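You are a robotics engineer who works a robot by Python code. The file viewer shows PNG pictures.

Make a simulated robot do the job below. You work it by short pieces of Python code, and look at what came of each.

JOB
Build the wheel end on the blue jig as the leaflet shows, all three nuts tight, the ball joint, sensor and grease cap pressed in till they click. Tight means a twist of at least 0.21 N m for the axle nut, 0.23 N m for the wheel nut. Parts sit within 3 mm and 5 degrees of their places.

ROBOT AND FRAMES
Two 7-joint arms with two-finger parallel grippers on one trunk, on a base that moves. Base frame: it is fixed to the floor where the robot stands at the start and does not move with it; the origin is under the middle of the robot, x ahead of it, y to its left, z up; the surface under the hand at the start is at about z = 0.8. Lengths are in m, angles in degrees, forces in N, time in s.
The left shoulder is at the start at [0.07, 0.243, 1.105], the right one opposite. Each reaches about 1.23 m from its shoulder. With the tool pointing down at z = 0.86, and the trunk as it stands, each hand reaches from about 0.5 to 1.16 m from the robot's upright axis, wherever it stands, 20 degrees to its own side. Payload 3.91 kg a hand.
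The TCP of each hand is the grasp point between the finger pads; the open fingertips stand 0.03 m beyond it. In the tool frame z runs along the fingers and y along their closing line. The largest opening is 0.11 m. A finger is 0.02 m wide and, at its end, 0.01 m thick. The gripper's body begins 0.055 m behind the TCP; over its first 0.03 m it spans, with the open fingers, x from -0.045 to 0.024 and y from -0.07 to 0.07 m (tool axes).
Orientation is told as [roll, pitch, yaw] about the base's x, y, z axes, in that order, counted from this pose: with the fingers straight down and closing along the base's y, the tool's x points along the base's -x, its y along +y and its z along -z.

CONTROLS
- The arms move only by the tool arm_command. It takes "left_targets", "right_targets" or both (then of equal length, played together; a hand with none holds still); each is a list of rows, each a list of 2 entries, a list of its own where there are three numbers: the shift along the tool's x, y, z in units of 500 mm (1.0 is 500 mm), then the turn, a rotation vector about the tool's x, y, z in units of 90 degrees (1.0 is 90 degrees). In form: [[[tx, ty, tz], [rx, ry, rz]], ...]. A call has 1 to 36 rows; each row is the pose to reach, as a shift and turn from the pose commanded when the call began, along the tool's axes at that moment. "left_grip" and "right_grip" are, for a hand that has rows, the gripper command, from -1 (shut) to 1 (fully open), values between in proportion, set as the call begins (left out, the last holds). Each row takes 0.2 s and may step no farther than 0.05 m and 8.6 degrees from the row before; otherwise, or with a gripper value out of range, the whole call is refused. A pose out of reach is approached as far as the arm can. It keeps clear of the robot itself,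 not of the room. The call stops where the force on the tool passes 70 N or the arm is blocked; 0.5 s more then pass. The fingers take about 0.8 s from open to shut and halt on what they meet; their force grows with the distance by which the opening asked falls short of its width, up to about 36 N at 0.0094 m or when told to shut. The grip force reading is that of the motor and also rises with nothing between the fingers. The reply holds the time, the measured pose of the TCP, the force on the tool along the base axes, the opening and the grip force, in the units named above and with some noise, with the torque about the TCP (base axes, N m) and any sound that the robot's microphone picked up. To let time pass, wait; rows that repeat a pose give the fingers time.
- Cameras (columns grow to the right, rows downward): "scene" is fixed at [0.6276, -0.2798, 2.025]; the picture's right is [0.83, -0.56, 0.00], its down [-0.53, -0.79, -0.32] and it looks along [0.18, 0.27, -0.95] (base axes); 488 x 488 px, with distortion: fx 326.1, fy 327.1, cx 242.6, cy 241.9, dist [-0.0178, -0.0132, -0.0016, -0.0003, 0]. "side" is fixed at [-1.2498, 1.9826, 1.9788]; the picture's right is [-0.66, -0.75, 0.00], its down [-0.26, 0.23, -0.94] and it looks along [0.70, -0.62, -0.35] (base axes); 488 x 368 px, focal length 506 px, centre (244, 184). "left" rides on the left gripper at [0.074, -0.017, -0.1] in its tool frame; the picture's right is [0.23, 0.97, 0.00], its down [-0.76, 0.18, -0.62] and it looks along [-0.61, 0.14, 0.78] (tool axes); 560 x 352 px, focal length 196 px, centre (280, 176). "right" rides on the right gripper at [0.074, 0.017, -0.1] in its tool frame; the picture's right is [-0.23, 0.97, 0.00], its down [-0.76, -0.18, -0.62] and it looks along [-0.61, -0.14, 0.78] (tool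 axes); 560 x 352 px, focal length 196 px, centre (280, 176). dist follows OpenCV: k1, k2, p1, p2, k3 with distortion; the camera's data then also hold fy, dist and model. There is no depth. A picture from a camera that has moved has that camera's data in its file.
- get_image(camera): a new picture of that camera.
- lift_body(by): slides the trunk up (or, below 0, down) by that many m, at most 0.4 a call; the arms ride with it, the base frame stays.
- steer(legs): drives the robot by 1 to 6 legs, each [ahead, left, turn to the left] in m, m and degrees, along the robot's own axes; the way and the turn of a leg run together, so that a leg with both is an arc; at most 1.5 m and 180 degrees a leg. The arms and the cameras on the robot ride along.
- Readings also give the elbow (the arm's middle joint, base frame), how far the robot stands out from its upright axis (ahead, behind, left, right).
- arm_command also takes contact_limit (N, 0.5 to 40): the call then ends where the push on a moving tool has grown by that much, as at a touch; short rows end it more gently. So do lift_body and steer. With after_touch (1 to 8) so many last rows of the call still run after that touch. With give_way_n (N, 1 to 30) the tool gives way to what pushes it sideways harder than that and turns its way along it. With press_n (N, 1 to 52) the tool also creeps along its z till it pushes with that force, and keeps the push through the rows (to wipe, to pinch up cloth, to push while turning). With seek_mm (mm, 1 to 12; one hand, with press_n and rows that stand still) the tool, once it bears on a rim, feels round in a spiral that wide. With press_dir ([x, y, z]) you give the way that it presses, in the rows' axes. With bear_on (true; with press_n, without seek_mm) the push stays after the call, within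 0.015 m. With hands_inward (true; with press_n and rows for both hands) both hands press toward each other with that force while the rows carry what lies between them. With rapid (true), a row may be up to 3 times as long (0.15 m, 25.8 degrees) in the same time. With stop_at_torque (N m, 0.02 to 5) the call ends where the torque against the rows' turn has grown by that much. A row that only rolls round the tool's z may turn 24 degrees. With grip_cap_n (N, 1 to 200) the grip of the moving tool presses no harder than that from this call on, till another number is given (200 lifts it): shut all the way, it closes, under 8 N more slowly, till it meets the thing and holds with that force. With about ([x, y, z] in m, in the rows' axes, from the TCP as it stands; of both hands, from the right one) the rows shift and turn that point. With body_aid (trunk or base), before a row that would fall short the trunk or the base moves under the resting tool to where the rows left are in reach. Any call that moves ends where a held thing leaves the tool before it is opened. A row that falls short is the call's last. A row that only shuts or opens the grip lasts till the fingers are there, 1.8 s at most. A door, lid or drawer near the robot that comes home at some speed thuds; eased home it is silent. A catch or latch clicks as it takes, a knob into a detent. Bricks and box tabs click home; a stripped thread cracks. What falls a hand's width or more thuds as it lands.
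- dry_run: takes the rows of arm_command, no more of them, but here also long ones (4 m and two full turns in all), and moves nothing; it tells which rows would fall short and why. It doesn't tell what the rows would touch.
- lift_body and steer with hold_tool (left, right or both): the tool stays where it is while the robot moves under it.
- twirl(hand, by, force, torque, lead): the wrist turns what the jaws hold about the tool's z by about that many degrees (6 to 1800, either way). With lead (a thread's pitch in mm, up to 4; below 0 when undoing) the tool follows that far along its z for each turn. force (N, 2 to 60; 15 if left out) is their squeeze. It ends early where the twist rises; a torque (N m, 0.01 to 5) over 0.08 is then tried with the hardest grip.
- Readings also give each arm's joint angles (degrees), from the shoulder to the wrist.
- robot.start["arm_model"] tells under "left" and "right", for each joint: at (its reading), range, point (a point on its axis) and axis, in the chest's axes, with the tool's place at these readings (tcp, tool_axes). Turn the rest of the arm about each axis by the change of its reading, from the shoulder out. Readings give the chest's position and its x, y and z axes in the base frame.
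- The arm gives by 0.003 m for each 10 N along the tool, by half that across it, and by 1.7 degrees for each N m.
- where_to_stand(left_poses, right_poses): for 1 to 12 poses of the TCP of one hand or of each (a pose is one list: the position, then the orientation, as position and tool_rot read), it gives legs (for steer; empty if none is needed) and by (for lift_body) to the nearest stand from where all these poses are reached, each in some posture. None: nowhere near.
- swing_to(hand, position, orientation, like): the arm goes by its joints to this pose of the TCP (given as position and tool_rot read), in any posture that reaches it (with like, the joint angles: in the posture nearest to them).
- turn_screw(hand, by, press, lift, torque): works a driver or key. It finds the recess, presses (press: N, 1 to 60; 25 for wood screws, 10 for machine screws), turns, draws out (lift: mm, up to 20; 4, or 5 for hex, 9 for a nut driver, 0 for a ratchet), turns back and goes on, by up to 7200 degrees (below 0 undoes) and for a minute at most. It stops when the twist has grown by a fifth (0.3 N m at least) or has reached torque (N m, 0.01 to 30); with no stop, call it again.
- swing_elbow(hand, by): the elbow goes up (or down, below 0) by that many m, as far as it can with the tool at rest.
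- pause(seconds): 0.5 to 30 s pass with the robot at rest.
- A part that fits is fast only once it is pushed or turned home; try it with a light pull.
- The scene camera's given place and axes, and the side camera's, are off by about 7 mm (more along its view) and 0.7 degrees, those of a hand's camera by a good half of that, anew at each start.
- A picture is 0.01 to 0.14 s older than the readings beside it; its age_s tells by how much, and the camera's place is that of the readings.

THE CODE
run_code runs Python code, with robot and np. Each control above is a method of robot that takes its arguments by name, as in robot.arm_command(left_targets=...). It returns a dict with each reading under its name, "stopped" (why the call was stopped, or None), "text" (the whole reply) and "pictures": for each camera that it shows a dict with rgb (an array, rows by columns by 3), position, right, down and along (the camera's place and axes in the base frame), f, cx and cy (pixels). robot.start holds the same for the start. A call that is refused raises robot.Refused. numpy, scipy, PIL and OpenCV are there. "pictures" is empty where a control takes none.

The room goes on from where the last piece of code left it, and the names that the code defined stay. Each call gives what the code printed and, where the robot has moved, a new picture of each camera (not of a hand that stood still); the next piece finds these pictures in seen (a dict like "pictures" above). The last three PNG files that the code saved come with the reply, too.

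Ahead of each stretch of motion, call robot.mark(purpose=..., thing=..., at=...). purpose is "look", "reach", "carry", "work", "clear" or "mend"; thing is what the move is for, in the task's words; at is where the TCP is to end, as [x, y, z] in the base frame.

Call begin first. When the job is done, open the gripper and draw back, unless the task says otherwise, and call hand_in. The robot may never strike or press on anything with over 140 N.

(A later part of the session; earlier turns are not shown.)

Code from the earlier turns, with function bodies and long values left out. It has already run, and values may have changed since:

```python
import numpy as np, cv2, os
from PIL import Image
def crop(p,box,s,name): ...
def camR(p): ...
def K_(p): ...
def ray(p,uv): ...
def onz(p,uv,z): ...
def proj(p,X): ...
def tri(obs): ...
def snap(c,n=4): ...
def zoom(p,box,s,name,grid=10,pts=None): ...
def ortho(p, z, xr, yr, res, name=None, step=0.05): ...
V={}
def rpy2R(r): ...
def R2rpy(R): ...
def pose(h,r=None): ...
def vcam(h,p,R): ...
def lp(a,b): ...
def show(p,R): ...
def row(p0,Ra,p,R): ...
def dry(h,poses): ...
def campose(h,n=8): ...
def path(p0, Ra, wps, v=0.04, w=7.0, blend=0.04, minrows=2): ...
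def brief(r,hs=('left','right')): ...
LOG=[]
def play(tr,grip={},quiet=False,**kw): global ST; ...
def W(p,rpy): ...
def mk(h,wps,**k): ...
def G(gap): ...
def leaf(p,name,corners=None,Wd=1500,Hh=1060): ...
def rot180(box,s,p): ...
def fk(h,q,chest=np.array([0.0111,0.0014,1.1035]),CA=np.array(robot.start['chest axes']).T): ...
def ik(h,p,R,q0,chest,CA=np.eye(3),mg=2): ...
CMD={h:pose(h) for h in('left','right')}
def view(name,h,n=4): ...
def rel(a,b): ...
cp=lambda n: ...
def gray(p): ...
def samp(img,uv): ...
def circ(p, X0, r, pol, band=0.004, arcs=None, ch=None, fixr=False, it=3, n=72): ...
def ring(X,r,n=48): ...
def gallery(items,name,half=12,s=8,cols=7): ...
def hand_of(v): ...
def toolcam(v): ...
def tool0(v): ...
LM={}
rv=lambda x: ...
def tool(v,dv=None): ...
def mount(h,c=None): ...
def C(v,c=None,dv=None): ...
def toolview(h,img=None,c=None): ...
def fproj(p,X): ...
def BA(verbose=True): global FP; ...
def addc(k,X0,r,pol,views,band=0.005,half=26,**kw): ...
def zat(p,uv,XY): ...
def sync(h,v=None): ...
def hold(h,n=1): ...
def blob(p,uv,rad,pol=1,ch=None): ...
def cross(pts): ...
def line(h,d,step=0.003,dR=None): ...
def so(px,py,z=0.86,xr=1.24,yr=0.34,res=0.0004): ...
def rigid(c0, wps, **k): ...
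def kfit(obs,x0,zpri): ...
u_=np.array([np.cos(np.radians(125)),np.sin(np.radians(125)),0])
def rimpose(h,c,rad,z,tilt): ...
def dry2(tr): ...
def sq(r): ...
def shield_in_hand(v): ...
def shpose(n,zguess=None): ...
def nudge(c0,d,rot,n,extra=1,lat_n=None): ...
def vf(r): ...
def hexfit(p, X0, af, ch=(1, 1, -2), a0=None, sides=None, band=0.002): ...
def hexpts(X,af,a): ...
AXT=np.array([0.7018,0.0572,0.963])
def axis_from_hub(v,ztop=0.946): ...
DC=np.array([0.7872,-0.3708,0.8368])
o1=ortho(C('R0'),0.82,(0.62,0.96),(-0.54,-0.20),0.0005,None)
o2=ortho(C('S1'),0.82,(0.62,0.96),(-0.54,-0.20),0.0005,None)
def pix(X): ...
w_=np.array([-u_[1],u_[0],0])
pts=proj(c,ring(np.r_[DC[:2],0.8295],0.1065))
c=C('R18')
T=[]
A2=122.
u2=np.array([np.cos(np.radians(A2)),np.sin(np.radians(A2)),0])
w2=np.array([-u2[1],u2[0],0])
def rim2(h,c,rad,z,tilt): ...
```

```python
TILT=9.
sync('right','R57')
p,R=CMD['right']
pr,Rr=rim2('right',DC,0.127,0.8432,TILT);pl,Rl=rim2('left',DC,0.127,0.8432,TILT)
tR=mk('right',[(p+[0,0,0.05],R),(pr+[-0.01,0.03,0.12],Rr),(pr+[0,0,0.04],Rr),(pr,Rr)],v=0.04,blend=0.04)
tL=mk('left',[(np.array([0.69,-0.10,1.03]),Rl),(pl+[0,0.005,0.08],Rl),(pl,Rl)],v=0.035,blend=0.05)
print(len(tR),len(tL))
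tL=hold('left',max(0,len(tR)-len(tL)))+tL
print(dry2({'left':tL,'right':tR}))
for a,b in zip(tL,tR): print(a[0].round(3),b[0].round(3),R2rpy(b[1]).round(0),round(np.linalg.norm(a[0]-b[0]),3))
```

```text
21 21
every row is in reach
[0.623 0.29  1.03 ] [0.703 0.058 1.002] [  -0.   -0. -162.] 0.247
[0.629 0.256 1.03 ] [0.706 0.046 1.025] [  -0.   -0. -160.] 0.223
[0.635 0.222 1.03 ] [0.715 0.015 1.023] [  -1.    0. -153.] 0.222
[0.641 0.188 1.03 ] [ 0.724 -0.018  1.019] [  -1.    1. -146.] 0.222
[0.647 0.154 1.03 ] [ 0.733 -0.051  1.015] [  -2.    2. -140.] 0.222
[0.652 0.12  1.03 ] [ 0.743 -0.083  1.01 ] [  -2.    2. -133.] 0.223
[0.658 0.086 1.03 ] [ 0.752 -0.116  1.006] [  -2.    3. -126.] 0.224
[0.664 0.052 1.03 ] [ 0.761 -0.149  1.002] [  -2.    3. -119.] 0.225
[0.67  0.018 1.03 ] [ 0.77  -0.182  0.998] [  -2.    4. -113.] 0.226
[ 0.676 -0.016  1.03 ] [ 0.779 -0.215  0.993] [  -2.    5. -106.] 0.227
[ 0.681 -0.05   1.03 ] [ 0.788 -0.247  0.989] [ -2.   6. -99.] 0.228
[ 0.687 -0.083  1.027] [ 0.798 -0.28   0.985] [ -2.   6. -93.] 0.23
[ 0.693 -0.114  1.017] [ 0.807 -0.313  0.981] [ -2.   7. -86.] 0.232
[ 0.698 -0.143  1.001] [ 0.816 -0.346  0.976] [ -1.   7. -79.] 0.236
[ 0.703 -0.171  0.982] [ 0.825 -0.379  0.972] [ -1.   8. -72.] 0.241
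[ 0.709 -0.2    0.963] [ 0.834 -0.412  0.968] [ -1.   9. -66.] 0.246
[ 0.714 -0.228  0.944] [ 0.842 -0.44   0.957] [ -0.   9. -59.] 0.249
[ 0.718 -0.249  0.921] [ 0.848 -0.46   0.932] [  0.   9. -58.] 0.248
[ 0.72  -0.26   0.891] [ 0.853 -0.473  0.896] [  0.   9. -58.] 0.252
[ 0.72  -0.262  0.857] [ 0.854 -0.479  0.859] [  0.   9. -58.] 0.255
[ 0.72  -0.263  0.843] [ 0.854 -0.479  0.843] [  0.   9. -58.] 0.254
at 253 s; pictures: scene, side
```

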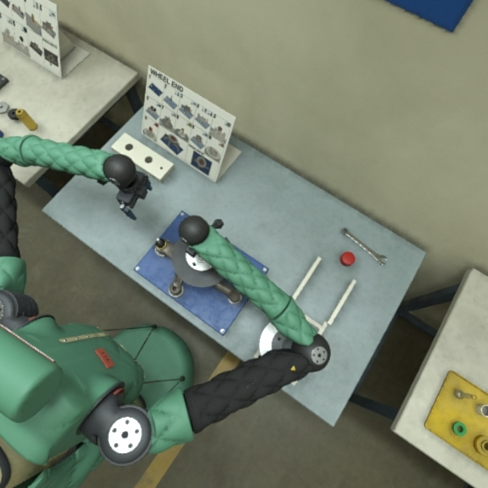

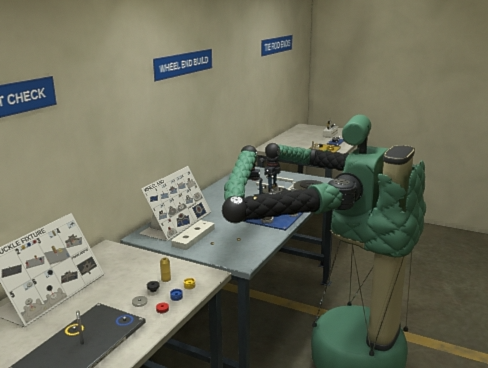

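```python
p,R=CMD['right']
robot.mark(purpose='clear',thing='axle nut',at=list((p+[0,0,0.04]).round(4)))
play({'right':[(p+[0,0,0.018],R),(p+[0,0,0.04],R)]},quiet=True)
robot.mark(purpose='reach',thing='brake disc',at=list(pr.round(4)))
tR=mk('right',[(pr+[-0.01,0.03,0.13],Rr),(pr+[0,0,0.06],Rr),(pr,Rr)],v=0.038,blend=0.04)
tL=mk('left',[(np.array([0.69,-0.10,1.03]),Rl),(pl+[0,0.003,0.08],Rl),(pl,Rl)],v=0.036,blend=0.05)
tL=hold('left',max(0,len(tR)-len(tL)))+tL
r=play({'left':tL,'right':tR},grip={'left':G(0.06),'right':G(0.06)})
view('L58','left');view('R58','right');view('S58','scene',8)
for v in('L58','R58'):
    c=C(v);print(v,tool(v)[0],R2rpy(tool(v)[1]))
    for k in['dhF','dhL','dhN','dhR']:
        try:
            f=circ(c,LM[k],0.0054,0,0.002,n=36);print(v,k,f['X'].round(4),round(f['r'],4),((f['X']-LM[k])*1000).round(1))
        except Exception as e: pass
Image.fromarray(np.vstack([zoom(V[v],(140,0,420,220),3,None,20,pts=proj(C(v),np.vstack([ring(np.r_[DC[:2],0.8295],0.1065),ring(DC,0.064),ring(DC,0.0282)]))) for v in('L58','R58')])).save('a.png')
```

```text
t=259.4 stopped=None
 left p=[0.7175, -0.2652, 0.8451] rpy=[0.0, -8.8, -58.1] F=[0.3, 0.0, 0.7] T=[0.01, 0.01, -0.05] gap=0.0597 gf=0.0
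   q=[83.6, -3.4, -92.3, 104.2, 78.2, -82.1, 31.6] elbow=[0.6504, 0.2632, 1.0426]
 right p=[0.8526, -0.4781, 0.8406] rpy=[0.2, 9.2, -57.8] F=[-0.2, 0.2, 0.6] T=[-0.01, 0.04, 0.01] gap=0.0593 gf=0.1
   q=[63.6, 91.3, -72.0, 115.0, -84.4, 80.1, -81.1] elbow=[0.473, -0.8085, 1.1062]
 left joints allow a turn about the tool's z of: [200.0, -150.0] | right joints allow a turn about the tool's z of: [250.0, -90.0]
   meas-cmd left [-2.4 -2.1  1.9] [ 0.17  0.11 -0.1 ]
   meas-cmd right [-1.9  0.4 -2.6] [ 0.27 -0.06  0.17]
L58 mount [  72.9  -16.7 -100.5] [-0.04  0.02  0.02]
R58 mount [  72.5   18.2 -100.4] [-0.15  0.21  0.01]
L58 [ 0.7179 -0.2652  0.8454] [ -0.0158  -8.7686 -58.1302]
L58 dhF [ 0.8307 -0.3547  0.8368] 0.0047 [ 1.4 -0.4  0. ]
L58 dhL [ 0.7708 -0.3299  0.8367] 0.006 [-0.3 -1.   0. ]
L58 dhN [ 0.7452 -0.3854  0.8368] 0.006 [-0.1  1.5  0. ]
L58 dhR [ 0.8019 -0.412   0.8368] 0.0053 [-1.5  0.5  0. ]
R58 [ 0.8532 -0.4783  0.8407] [  0.2316   9.2282 -57.8158]
R58 dhR [ 0.8021 -0.4116  0.8368] 0.0057 [-1.3  0.9  0. ]
at 259 s; pictures: scene, right, left, side, a.png
```

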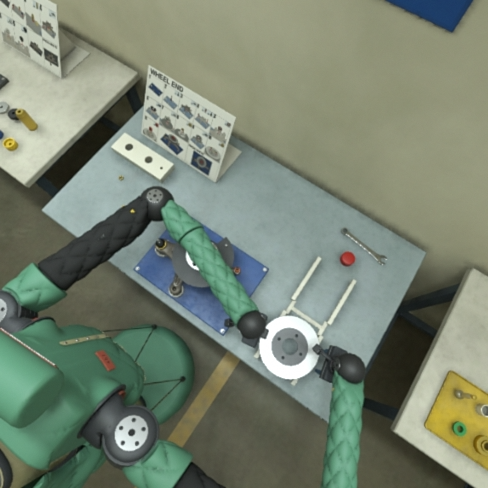

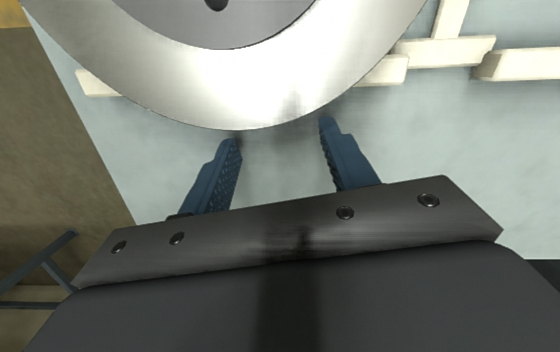

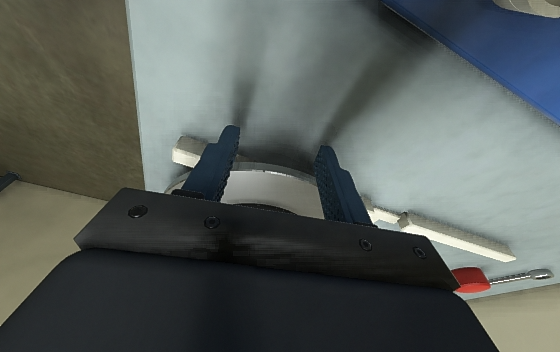

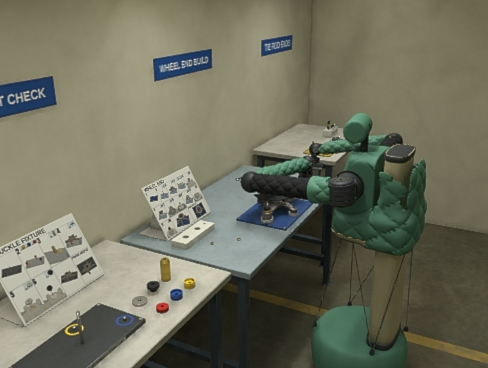

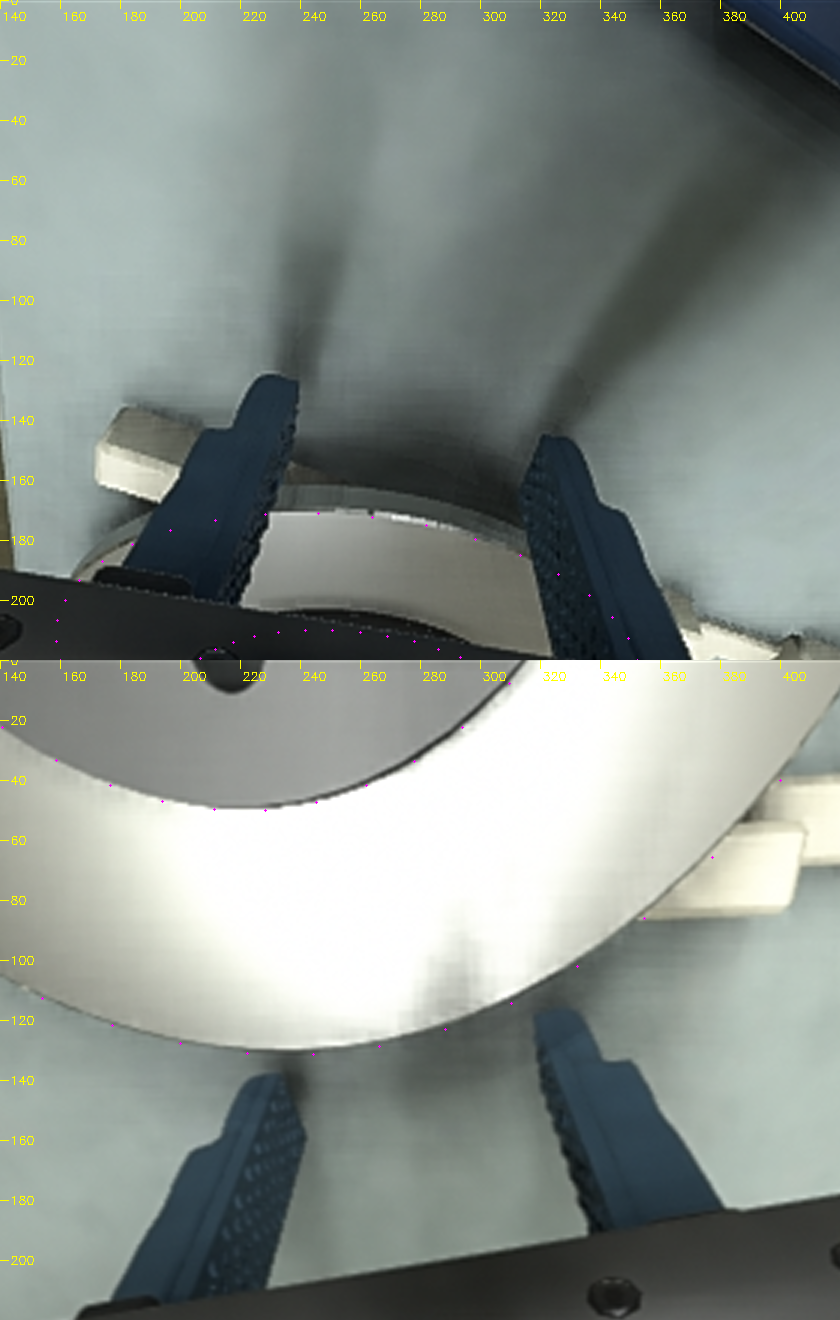

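```python
sync('left','L58');sync('right','R58')
def sq2(r):
    o=[]
    for h in('left','right'):
        F=np.array(r.get(h+'_mean force',r[h+'_ft_force']));T=np.array(r[h+'_ft_torque'])
        o.append('%s Fu=%.1f Fw=%.1f Fz=%.1f Tz=%.2f Tu=%.2f Tw=%.2f'%(h,F@u2,F@w2,F[2],T[2],T@u2,T@w2))
    return '\n'.join(o)
robot.mark(purpose='reach',thing='brake disc',at=list(rim2('right',DC,0.1158,0.843,TILT)[0].round(4)))
tr={}
for h in('left','right'):
    tr[h]=[rim2(h,DC,rad,0.843,TILT) for rad in(0.122,0.118,0.115,0.113,0.111,0.111,0.111)]
r=play(tr);print(sq2(r))
view('L59','left');view('R59','right');view('S59','scene',8)
for h,v in(('left','L59'),('right','R59')):
    d=tool(v)[0]-DC;print(h,'rad',d@u2,'lat',d@w2,'z',tool(v)[0][2])
```

```text
t=261.0 stopped=None
 left p=[0.7257, -0.272, 0.8417] rpy=[0.0, -8.2, -58.4] F=[-7.2, 14.5, 2.5] T=[0.3, 0.14, -0.11] gap=0.06 gf=0.6
   q=[83.4, -4.4, -92.4, 102.3, 78.5, -82.3, 30.4] elbow=[0.6517, 0.2525, 1.0404]
 right p=[0.8489, -0.4662, 0.8442] rpy=[-0.2, 8.4, -57.3] F=[8.2, -13.6, -2.0] T=[-0.28, -0.24, 0.47] gap=0.0593 gf=0.5
   q=[63.6, 90.7, -71.5, 116.3, -85.4, 81.1, -79.7] elbow=[0.4767, -0.806, 1.1054]
 left joints allow a turn about the tool's z of: [200.0, -160.0] | right joints allow a turn about the tool's z of: [250.0, -90.0]
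   meas-cmd left [-2.7  4.7 -1.3] [ 0.68  0.42 -0.4 ]
   meas-cmd right [ 2.9 -1.3  1.2] [-0.61 -0.15  0.73]
left Fu=14.3 Fw=0.5 Fz=2.4 Tz=-0.11 Tu=-0.04 Tw=-0.33
right Fu=-14.9 Fw=-0.2 Fz=-1.4 Tz=0.47 Tu=-0.06 Tw=0.36
L59 mount [  72.6  -17.2 -100.5] [-0.06 -0.01  0.02]
R59 mount [ 73.2  17.6 -98.6] [-0.04  0.23 -0.04]
left rad 0.11598471348856157 lat -0.0002928816676471199 z 0.8419700064288411
right rad -0.11360238766639286 lat -0.0018045413435314739 z 0.8434694179547584
at 261 s; pictures: scene, right, left, side
```

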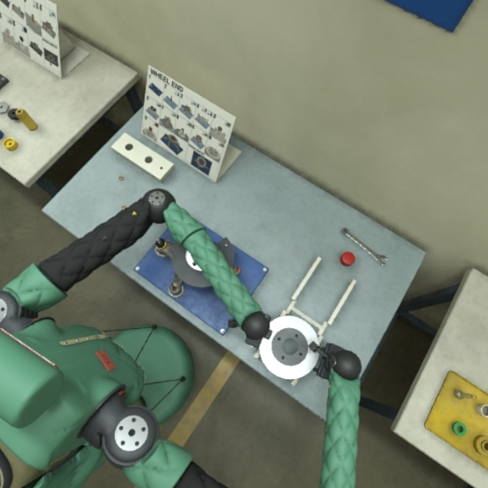

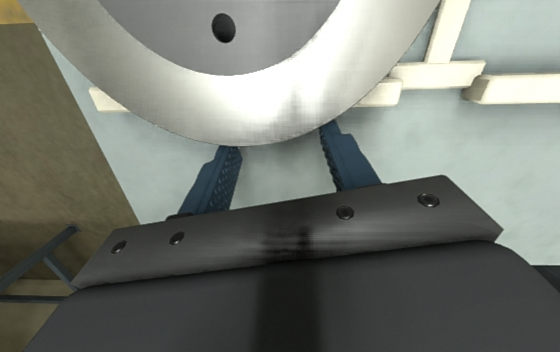

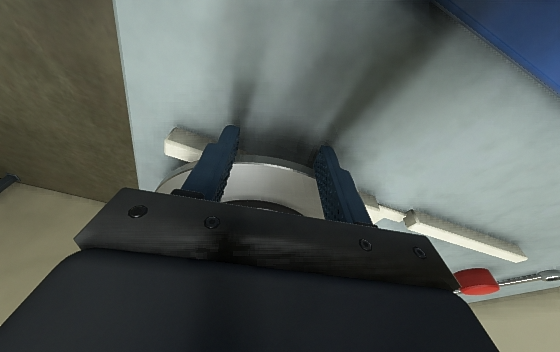

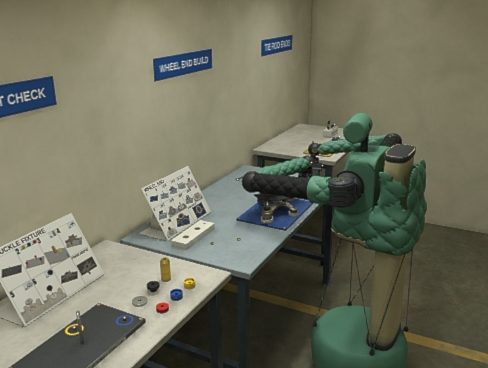

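```python
robot.mark(purpose='carry',thing='brake disc',at=list(rim2('right',AXT,0.1145,0.946,TILT)[0].round(4)))
tr={}
for h,s,dy in(('left',1,-0.2),('right',-1,1.2)):
    p,R=CMD[h]
    t=[(p-s*u2*0.0062*k/3+(w2*0.0007*k/3 if h=='right' else 0),rv([0,0,dy*k/3])@R) for k in(1,2,3)]
    p,R=t[-1]
    t+=[(p+[0,0,z],R) for z in(0,0.003,0.008,0.014,0.020,0.022,0.022,0.022)]
    tr[h]=t
r=play(tr);print(sq2(r))
view('L60','left');view('R60','right');view('S60','scene',8)
for h,v in(('left','L60'),('right','R60')):
    d=tool(v)[0]-DC;print(h,'rad',d@u2,'lat',d@w2,'z',tool(v)[0][2])
Image.fromarray(np.vstack([np.hstack([zoom(V[h+n],(140,0,400,220),3,None,20) for n in('59','60')]) for h in'LR'])).save('a.png')
```

```text
t=263.3 stopped=None
 left p=[0.7273, -0.273, 0.8571] rpy=[-0.1, -6.7, -58.7] F=[-21.3, 29.6, -12.5] T=[0.76, 0.48, -0.27] gap=0.0602 gf=1.6
   q=[84.6, -4.8, -91.6, 102.0, 80.5, -83.9, 30.0] elbow=[0.6552, 0.2469, 1.0562]
 right p=[0.8476, -0.4672, 0.8636] rpy=[-0.2, 7.1, -57.6] F=[19.2, -29.6, -10.0] T=[-0.8, -0.52, -0.13] gap=0.06 gf=1.5
   q=[64.3, 91.2, -70.0, 117.5, -85.7, 83.1, -78.3] elbow=[0.4709, -0.8066, 1.1091]
 left joints allow a turn about the tool's z of: [200.0, -150.0] | right joints allow a turn about the tool's z of: [250.0, -90.0]
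   meas-cmd left [-4.4  8.9 -7.9] [ 1.91  1.29 -0.51]
   meas-cmd right [ 5.5 -7.2 -1.4] [-1.7  -0.86 -0.77]
left Fu=36.2 Fw=2.1 Fz=-11.8 Tz=-0.27 Tu=0.00 Tw=-0.90
right Fu=-35.9 Fw=-1.8 Fz=-10.2 Tz=-0.13 Tu=-0.02 Tw=0.95
L60 mount [  73.1  -18.2 -100.3] [-0.08 -0.11  0.07]
R60 mount [ 73.   17.4 -98.9] [-0.1   0.16 -0.14]
left rad 0.1144498691035886 lat -0.0006068557709521596 z 0.8573123882603471
right rad -0.11397068505036104 lat -0.00015911500965355707 z 0.8630128267237052
at 263 s; pictures: scene, right, left, side, a.png
```

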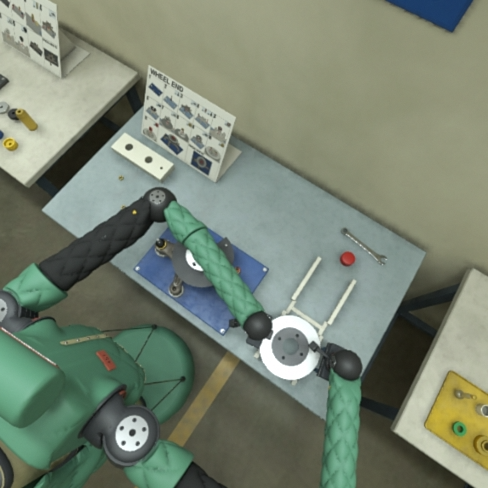

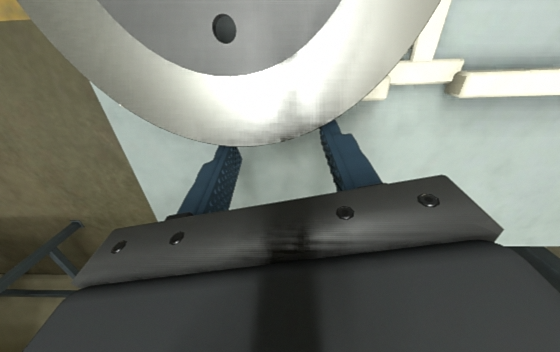

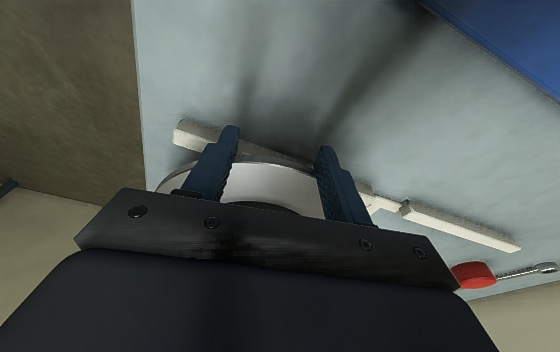

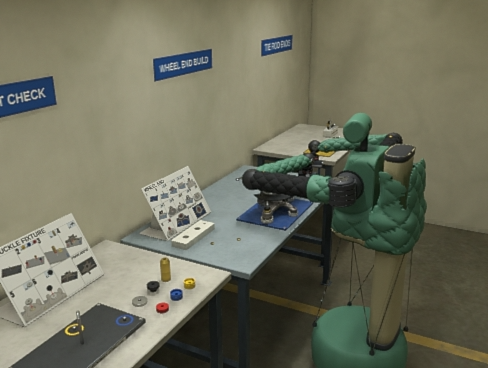

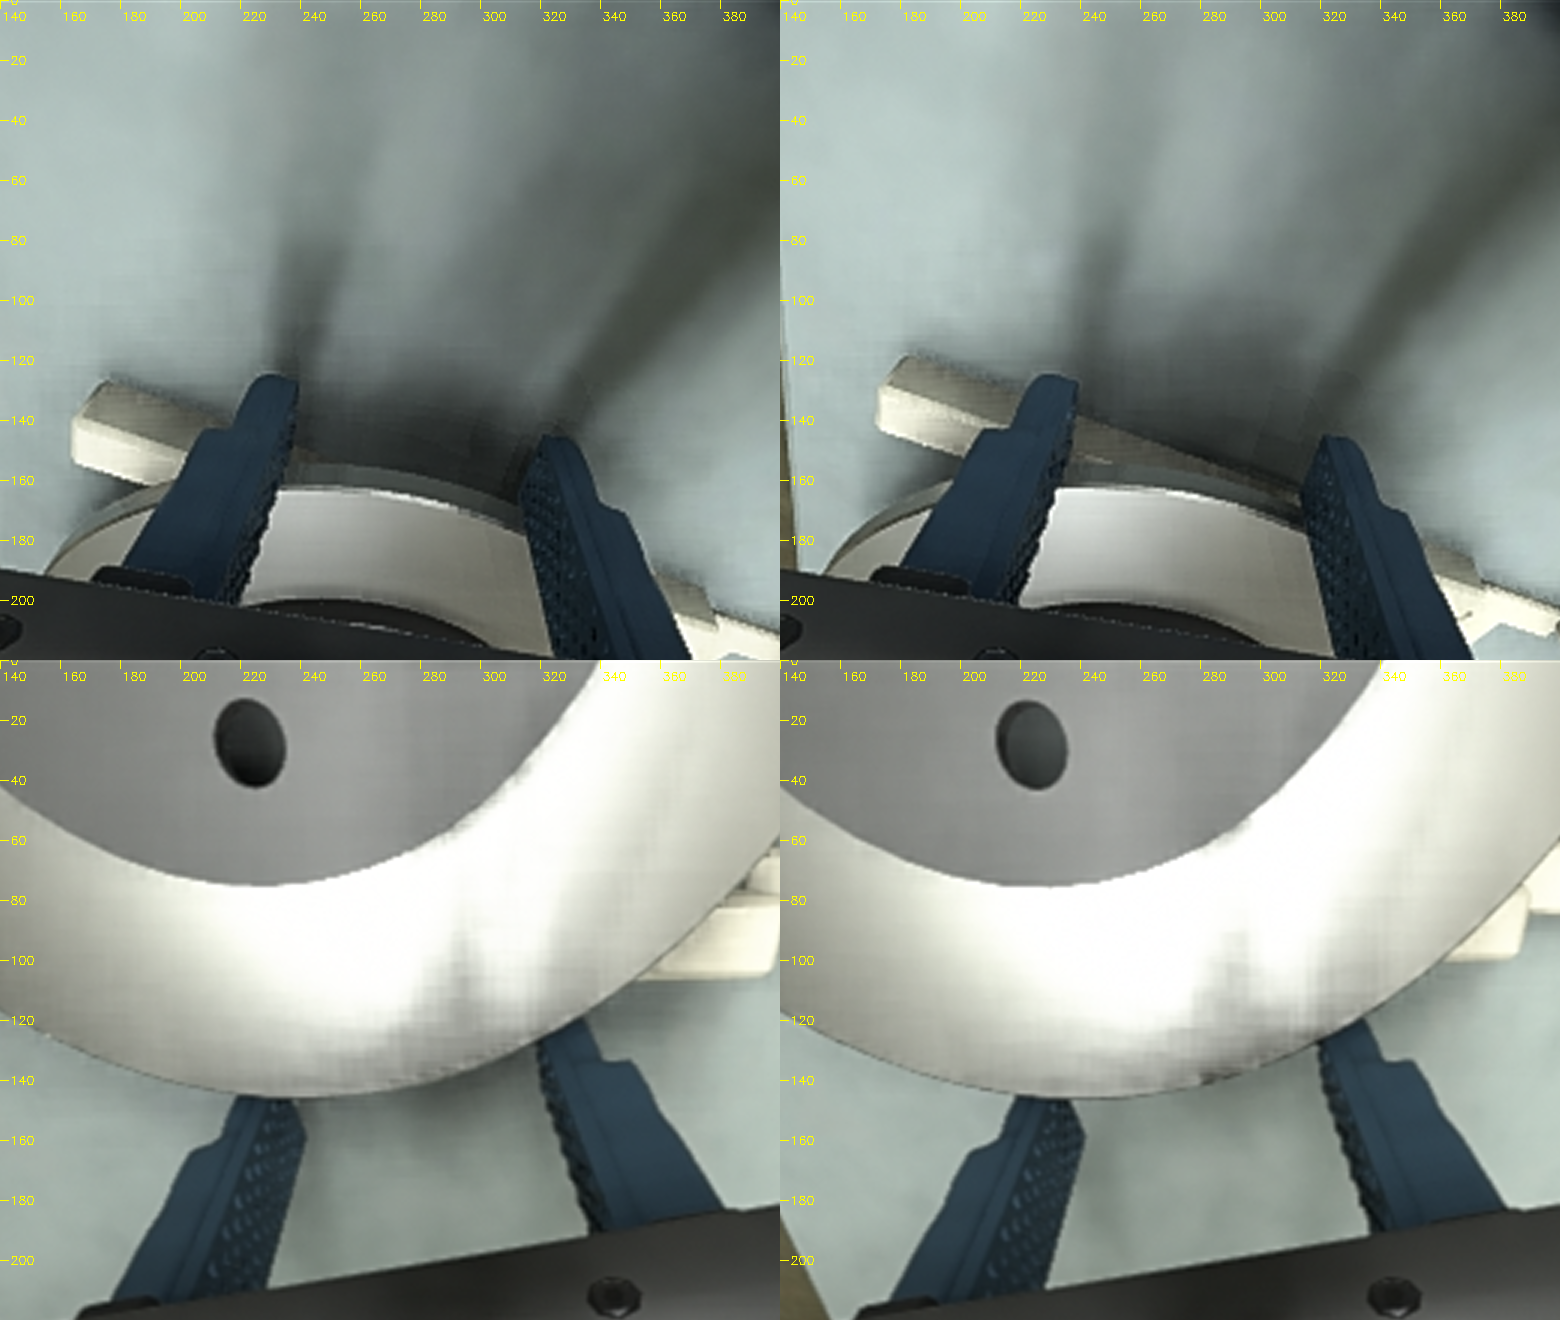

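```python
c=C('R59');f=circ(c,LM['dhR'],0.0054,-1,0.002,n=36);print('holeR59',f['X'],f['r'],((f['X']-LM['dhR'])*1000).round(1))
f=circ(c,DC,0.064,-1,0.003,arcs=[(-115,-10)],fixr=True);print('hat R59',f['X'])
def holes_scene(v,c0,z,yaw=21.2):
    c=C(v);o=[]
    for a in(0,90,180,270):
        X=np.r_[c0[0]+0.0449*np.cos(np.radians(yaw+a)),c0[1]+0.0449*np.sin(np.radians(yaw+a)),z]
        f=circ(c,X,0.0054,-1,0.004,fixr=True,n=24);o.append(f['X'] if f else X*np.nan)
    o=np.array(o);m=o.mean(0);y=np.mean([(np.degrees(np.arctan2(*(o[i]-m)[1::-1]))-90*i+180)%360-180 for i in range(4)])
    return m,y,o
for v,z in(('S58',0.8368),('S59',0.8368),('S60',0.8545)):
    m,y,o=holes_scene(v,DC,z);print(v,m,y)
CP={}
for h,v,s in(('left','L59',1),('right','R59',-1)):
    p,R=tool(v);CP[h]=R.T@(np.r_[DC[:2],0.8205]+s*0.1022*u2-p)
def disc(vl,vr):
    P={}
    for h,v in(('left',vl),('right',vr)):
        p,R=tool(v);P[h]=p+R@CP[h]
    d=P['left']-P['right'];c=(P['left']+P['right'])/2
    return c,np.degrees(np.arctan2(d[1],d[0]))-A2,d[2],np.linalg.norm(d)
print(CP);print(disc('L59','R59'));print(disc('L60','R60'))
```

```text
holeR59 [ 0.8023 -0.4107  0.8368] 0.005650613191294721 [-1.1  1.8  0. ]
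hat R59 [ 0.7865 -0.3697  0.8368]
S58 [ 0.7868 -0.3708  0.8368] 20.70346101445459
S59 [ 0.7867 -0.3707  0.8368] 20.698728369230984
S60 [ 0.7864 -0.3707  0.8545] 20.580684264761906
{'left': array([-0.0106, -0.0002,  0.0232]), 'right': array([ 0.0079, -0.0016,  0.0244])}
(array([ 0.7872, -0.3708,  0.8205]), np.float64(0.0), np.float64(0.0), np.float64(0.2044))
(array([ 0.7871, -0.372 ,  0.8376]), np.float64(-0.49967766028805727), np.float64(-0.004281856449132593), np.float64(0.20436433407182433))
at 263 s; pictures: none, as the robot has not moved
```

```python
c0,y0,dz,_=disc('L60','R60')
HC=np.array([0.7020,0.0567,0])
# ring-bottom height: hat underside = ring bottom + 0.0103
tgt=np.r_[HC[:2],0.9665-0.0103]
Q=rv([0,0,0.9])
wps=[(np.r_[c0[:2]+(HC[:2]-c0[:2])*0.12,0.92],rv([0,0,0.2])),(np.r_[c0[:2]+(HC[:2]-c0[:2])*0.38,0.992],rv([0,0,0.4])),(np.r_[HC[:2],0.992],Q),(tgt,Q)]
tr=rigid(c0,wps,v=0.024,blend=0.025)
n=len(tr['left'])
for h,s in(('left',1),('right',-1)):
    tr[h]=[(p+[0,0,s*0.002*min(1,(i+1)/4)],R) for i,(p,R) in enumerate(tr[h])]
print(n,dry2(tr))
for a in tr['left']: print(a[0].round(3),end=' ')
```

```text
24 every row is in reach
[ 0.73  -0.275  0.877] [ 0.728 -0.262  0.898] [ 0.725 -0.25   0.918] [ 0.722 -0.237  0.938] [ 0.719 -0.222  0.954] [ 0.716 -0.203  0.967] [ 0.712 -0.184  0.98 ] [ 0.708 -0.164  0.992] [ 0.704 -0.145  1.005] [ 0.7   -0.125  1.016] [ 0.695 -0.103  1.021] [ 0.691 -0.081  1.021] [ 0.686 -0.058  1.021] [ 0.682 -0.035  1.021] [ 0.677 -0.012  1.021] [0.672 0.011 1.021] [0.668 0.034 1.021] [0.663 0.057 1.021] [0.658 0.08  1.021] [0.654 0.103 1.021] [0.649 0.126 1.021] [0.646 0.143 1.015] [0.645 0.146 0.995] [0.645 0.146 0.986]
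at 263 s; pictures: scene, side
```

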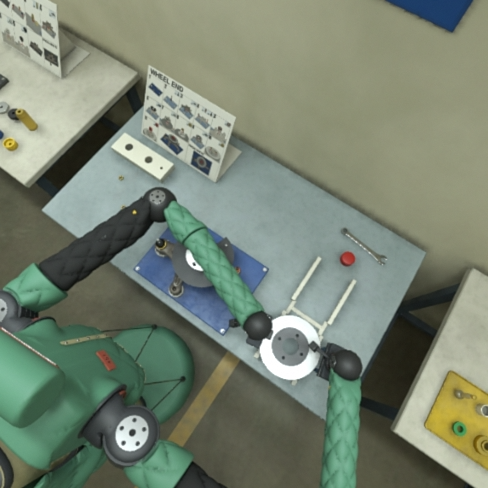

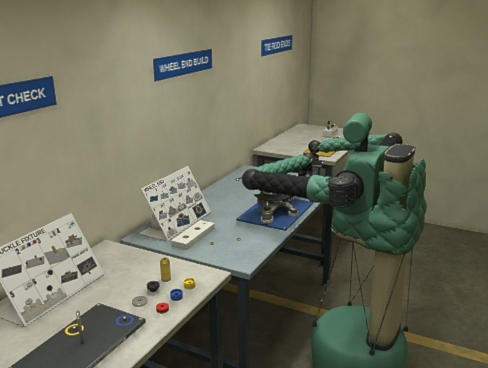

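```python
r=play(tr);print(sq2(r))
view('L61','left');view('R61','right');view('S61','scene',8)
print(disc('L61','R61'))
zoom(V['R61'],(180,0,280,70),10,'a.png')
uv=proj(C('S61'),np.r_[HC[:2],0.96])[0];zoom(V['S61'],(int(uv[0])-25,int(uv[1])-25,int(uv[0])+25,int(uv[1])+25),16,'b.png')
```

```text
t=268.6 stopped=None
 left p=[0.6397, 0.1555, 0.9795] rpy=[0.4, -7.2, -57.8] F=[-20.4, 28.2, -10.5] T=[0.85, 0.35, -0.28] gap=0.0605 gf=3.8
   q=[86.9, 43.7, -77.9, 131.4, 92.7, -92.1, 11.4] elbow=[0.409, 0.6196, 1.0921]
 right p=[0.7638, -0.0365, 0.9778] rpy=[-0.4, 7.0, -56.7] F=[21.2, -29.2, -11.4] T=[-0.89, -0.38, -0.04] gap=0.0606 gf=3.0
   q=[79.8, 48.6, -70.0, 124.4, -85.2, 97.9, -29.5] elbow=[0.7561, -0.5429, 1.052]
 left joints allow a turn about the tool's z of: [180.0, -160.0] | right joints allow a turn about the tool's z of: [200.0, -140.0]
   meas-cmd left [-5.4  9.6 -6.1] [ 1.73  0.63 -0.44]
   meas-cmd right [ 5.4 -6.  -3.8] [-1.88 -0.78 -0.74]
left Fu=34.7 Fw=2.4 Fz=-10.5 Tz=-0.28 Tu=-0.15 Tw=-0.91
right Fu=-36.0 Fw=-2.5 Fz=-11.4 Tz=-0.04 Tu=0.15 Tw=0.96
L61 mount [  72.8  -16.2 -101.1] [0.15 0.14 0.03]
R61 mount [  71.9   18.7 -101.1] [ 0.04  0.17 -0.1 ]
(array([0.7023, 0.0577, 0.9566]), np.float64(0.46713387136158246), np.float64(0.0031838861872455215), np.float64(0.20513355400545924))
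at 269 s; pictures: scene, right, left, side, a.png, b.png
```

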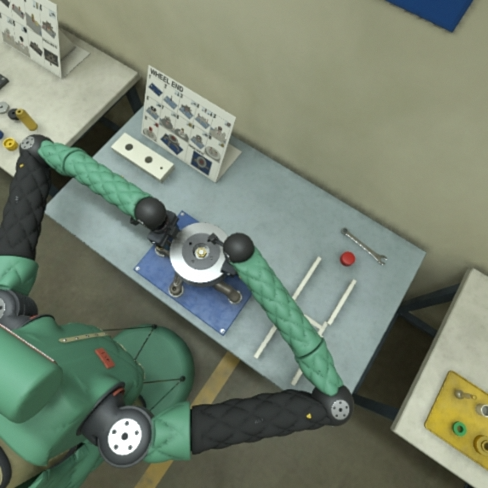

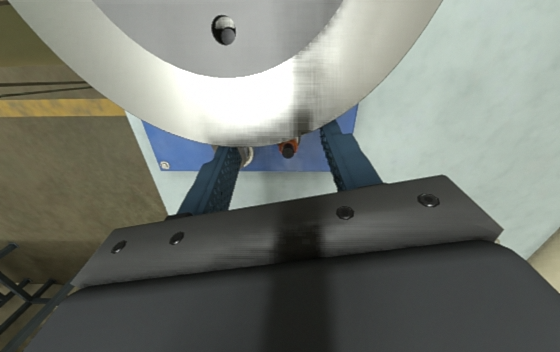

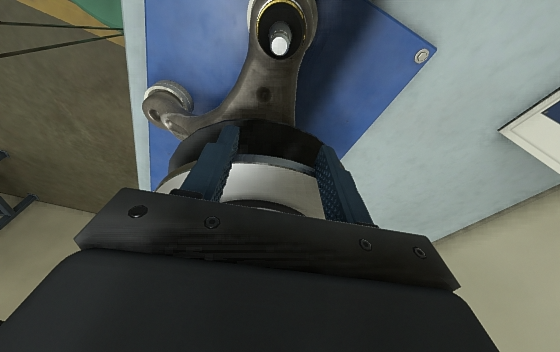

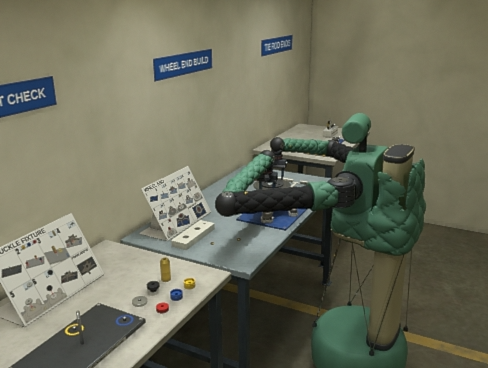

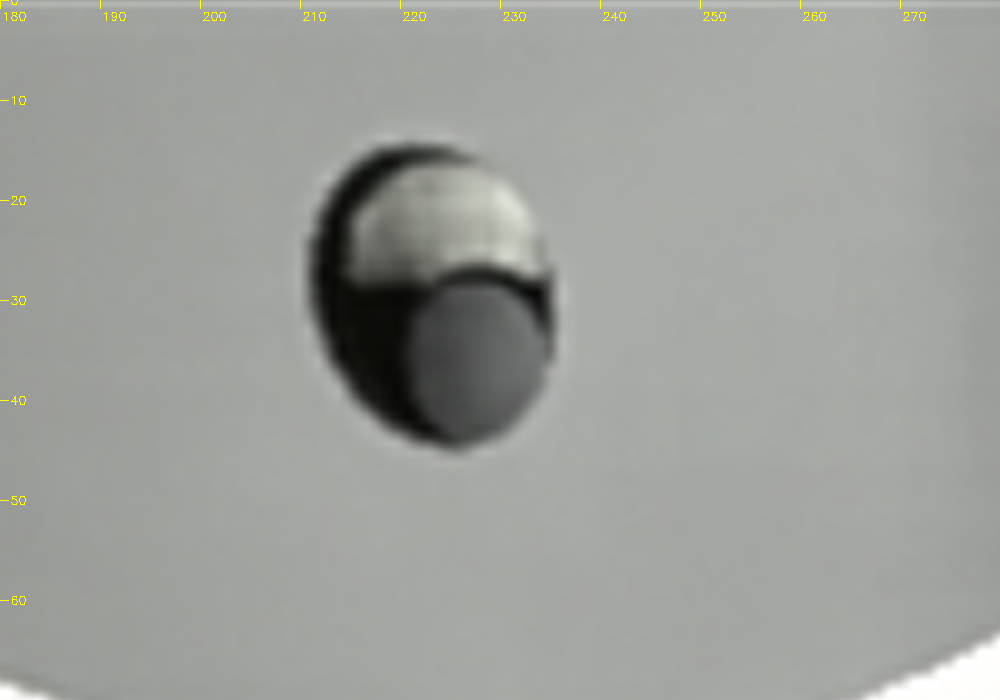

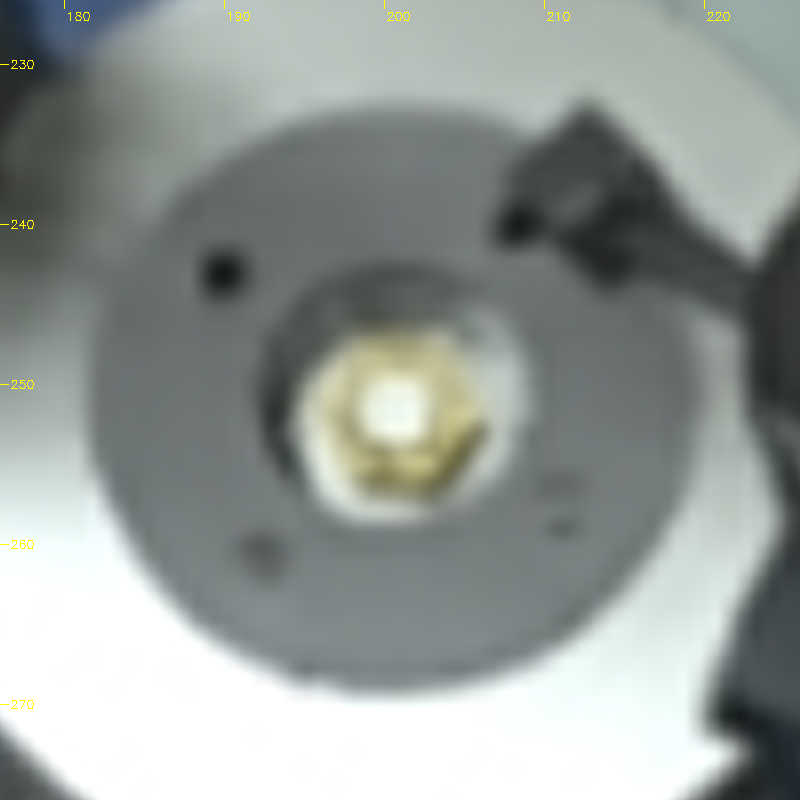

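```python
def measR(vl,vr,uvh,uvs,name='a.png'):
    c0,y0,dz,_=disc(vl,vr);zh=c0[2]+0.0163-dz*0.044/0.2044
    c=C(vr)
    fh=circ(c,onz(c,uvh,zh),0.0056,-1,0.001,n=48)
    fs=circ(c,onz(c,uvs,0.9555),0.0042,1,0.0008,arcs=[(110,250)],n=72)
    fs2=circ(c,onz(c,uvs,0.9555),0.0042,1,0.0008,arcs=[(110,250)],n=72,fixr=True)
    fhat=circ(c,np.r_[c0[:2],zh],0.0641,-1,0.003,arcs=[(-112,-12)],fixr=True)
    print('hole',fh['X'],fh['r'],'stud',fs['X'],fs['r'],fs2['X'],'hat',fhat['X'])
    zoom(V[vr],(195,0,255,60),14,name,pts=proj(c,np.vstack([fh['E'],fs['E']])))
    return fh,fs,fhat
fh,fs,fhat=measR('L61','R61',(223,29.5),(228,36))
c=C('S61');zh=disc('L61','R61')[0][2]+0.0163
f=circ(c,np.r_[HC[:2],zh],0.0641,-1,0.005,arcs=[(60,320)]);print('hat scene',f['X'],f['r'],f['rms'])
f=circ(c,np.r_[HC[:2],0.963],0.009,1,0.004,ch=(0,0,1));print('axle scene',f['X'],f['r'])
m,y,o=holes_scene('S61',HC,zh);print(m,y,o)
for v in('S59',):
    f=circ(C(v),DC,0.0641,-1,0.005,arcs=[(60,320)]);print('hat scene',v,f['X'],f['r'],f['rms'])
```

```text
hole [0.7184 0.0172 0.9722] 0.005710508636118768 stud [0.7164 0.0147 0.9555] 0.0036368135712818886 [0.7171 0.0146 0.9555] hat [0.7019 0.0581 0.9722]
hat scene [0.7028 0.0569 0.9729] 0.06579497504633892 0.0003124296140138566
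axle scene [0.7011 0.0574 0.963 ] 0.007403542547585428
[0.7019 0.058  0.9729] 20.63527077224189 [[0.7446 0.0737 0.9729]
 [0.6852 0.1018 0.9729]
 [0.6599 0.0417 0.9729]
 [0.7179 0.0147 0.9729]]
hat scene S59 [ 0.787  -0.3707  0.8368] 0.06420350187108678 0.00031636141271146334
at 269 s; pictures: a.png
```

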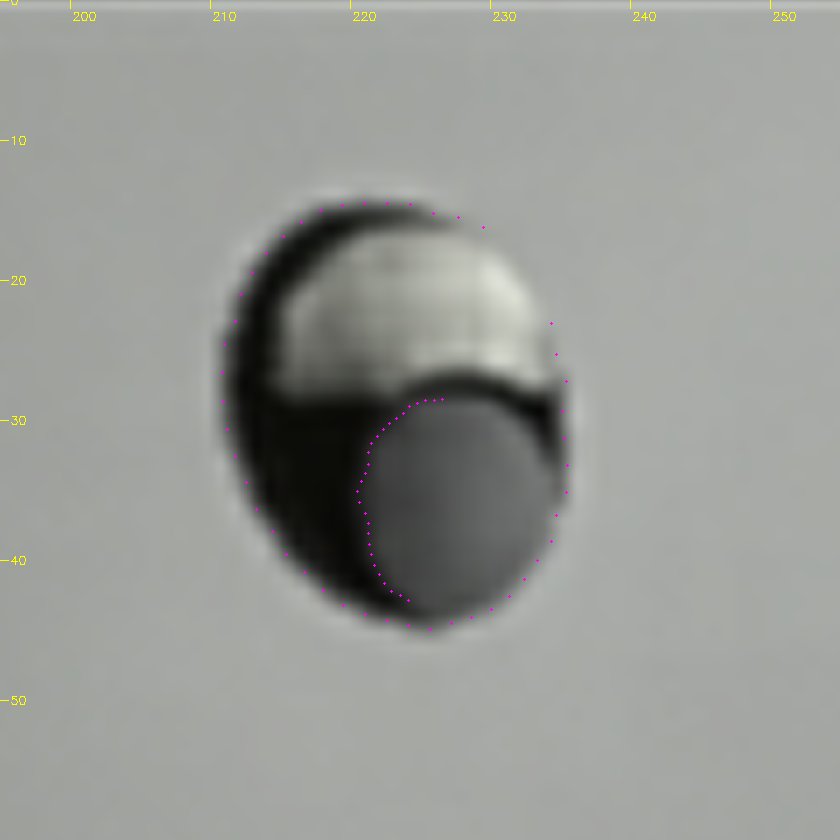

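```python
f=circ(C('R57'),onz(C('R57'),(256.5,80),0.9555),0.0045,1,0.001,arcs=[(-60,120)]);print('stud r',f['r'])
f=circ(C('R54'),onz(C('R54'),(319,87),0.9555),0.0045,0,0.001);print('stud r',f['r'])
def both(d,rot,n,dzl=0,extra=2,lat_n=None,c0=None):
    tr=nudge(c0,d,rot,n,extra=extra,lat_n=lat_n)
    for h,s in(('left',1),('right',-1)):
        tr[h]=[(p+[0,0,s*dzl/2*min(1,(i+1)/(lat_n or n))],R) for i,(p,R) in enumerate(tr[h])]
    return tr
c0=disc('L61','R61')[0]
r=play(both([-0.0011,-0.0022,-0.009],[0,0,-0.15],4,dzl=-0.003,lat_n=3,c0=c0));print(sq2(r))
view('L62','left');view('R62','right');view('S62','scene',8)
print(disc('L62','R62'))
zoom(V['R62'],(195,0,255,60),14,'a.png')
```

```text
stud r 0.004542694177982743
stud r 0.004660692809163513
t=269.9 stopped=None
 left p=[0.6391, 0.153, 0.9681] rpy=[0.3, -7.1, -57.7] F=[-21.2, 29.6, -12.4] T=[0.9, 0.37, -0.27] gap=0.0605 gf=3.7
   q=[86.1, 43.5, -78.5, 131.6, 91.5, -91.7, 11.8] elbow=[0.4091, 0.6181, 1.0842]
 right p=[0.7643, -0.039, 0.9707] rpy=[-0.4, 7.0, -56.7] F=[20.7, -29.8, -11.4] T=[-0.92, -0.36, 0.01] gap=0.0605 gf=2.9
   q=[79.3, 48.9, -70.2, 124.6, -85.8, 97.6, -29.9] elbow=[0.7524, -0.5467, 1.0474]
 left joints allow a turn about the tool's z of: [180.0, -160.0] | right joints allow a turn about the tool's z of: [200.0, -140.0]
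   meas-cmd left [-5.2  9.2 -7. ] [ 1.76  0.77 -0.21]
   meas-cmd right [ 7.2 -6.1 -3.4] [-1.88 -0.78 -0.59]
left Fu=36.4 Fw=1.9 Fz=-11.6 Tz=-0.27 Tu=-0.16 Tw=-0.96
right Fu=-36.2 Fw=-1.4 Fz=-11.4 Tz=0.01 Tu=0.18 Tw=0.97
L62 mount [  72.6  -15.8 -100.7] [0.02 0.01 0.03]
R62 mount [  73.9   17.6 -100.6] [ 0.01  0.26 -0.06]
(array([0.7019, 0.0555, 0.9472]), np.float64(0.47759066579983767), np.float64(-0.0010017775445254617), np.float64(0.20439156211974907))
at 270 s; pictures: scene, right, left, side, a.png
```

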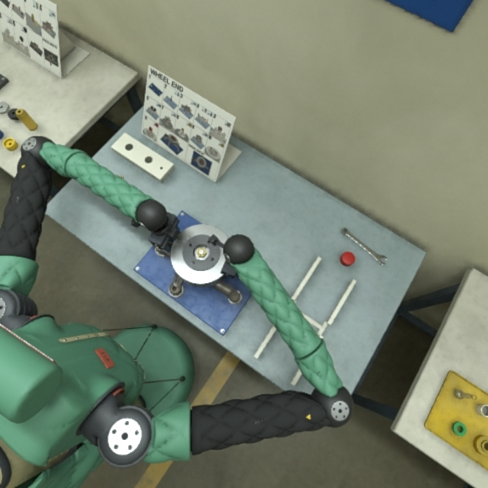

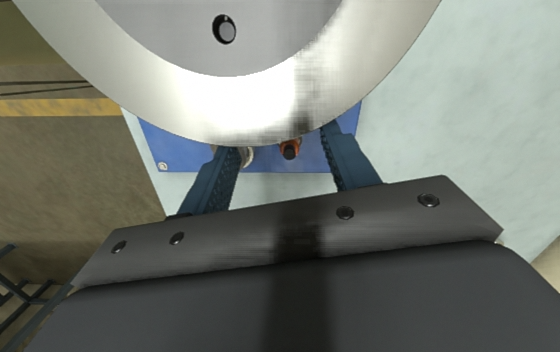

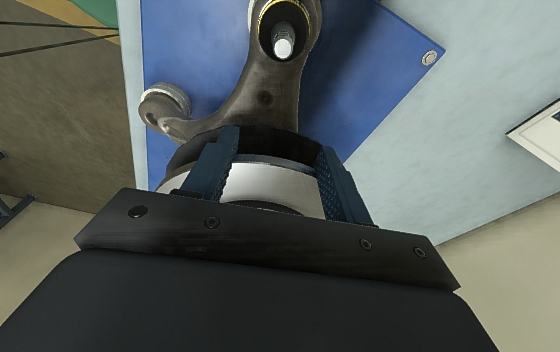

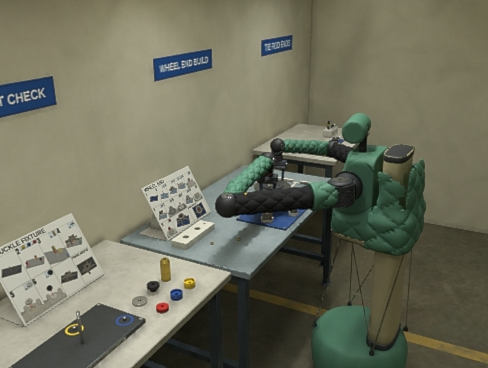

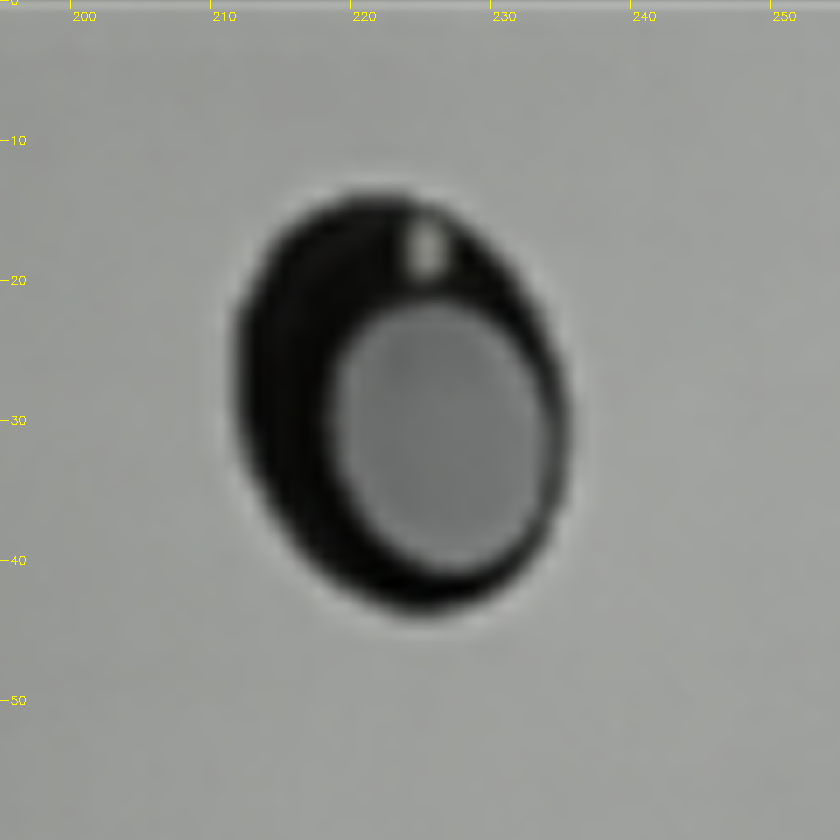

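```python
c0,y0,dz,_=disc('L62','R62');zh=c0[2]+0.0163
c=C('R62')
fh=circ(c,onz(c,(223.5,29),zh),0.0056,-1,0.001,n=48);fs=circ(c,onz(c,(226.5,31),0.9555),0.0042,1,0.001,n=48)
print(fh['X'],fh['r'],fs['X'],fs['r'],(fh['X']-fs['X'])*1000)
fhat=circ(c,np.r_[c0[:2],zh],0.0641,-1,0.003,arcs=[(-112,-12)],fixr=True);print(fhat['X'])
c=C('S62')
f=circ(c,np.r_[HC[:2],zh],0.0641,-1,0.005,arcs=[(100,300)],fixr=True);print('hat scene',f['X'],f['r'],f['rms'])
f=circ(c,np.r_[HC[:2],0.963],0.008,1,0.004,ch=(0,0,1));print('axle scene',f['X'],f['r'])
m,y,o=holes_scene('S62',HC,zh);print(m,y,o)
uv=proj(C('S62'),np.r_[HC[:2],0.96])[0];zoom(V['S62'],(int(uv[0])-25,int(uv[1])-25,int(uv[0])+25,int(uv[1])+25),16,'b.png',pts=proj(c,np.vstack([ring(np.r_[f['X'][:2],zh],0.0641),ring(np.r_[f['X'][:2],zh],0.0282)])))
```

```text
[0.7176 0.0155 0.9635] 0.005619818312876139 [0.7168 0.0152 0.9555] 0.003898198876206762 [0.7767 0.3536 8.0338]
[0.7011 0.0564 0.9635]
hat scene [0.7004 0.0541 0.9635] 0.0641 0.00045447943300183646
axle scene [0.7011 0.0573 0.963 ] 0.00741535894889671
[0.7021 0.0562 0.9635] 21.60937976374828 [[0.7435 0.0724 0.9635]
 [0.6854 0.0983 0.9635]
 [0.6602 0.0398 0.9635]
 [0.7192 0.0141 0.9635]]
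at 270 s; pictures: b.png
```

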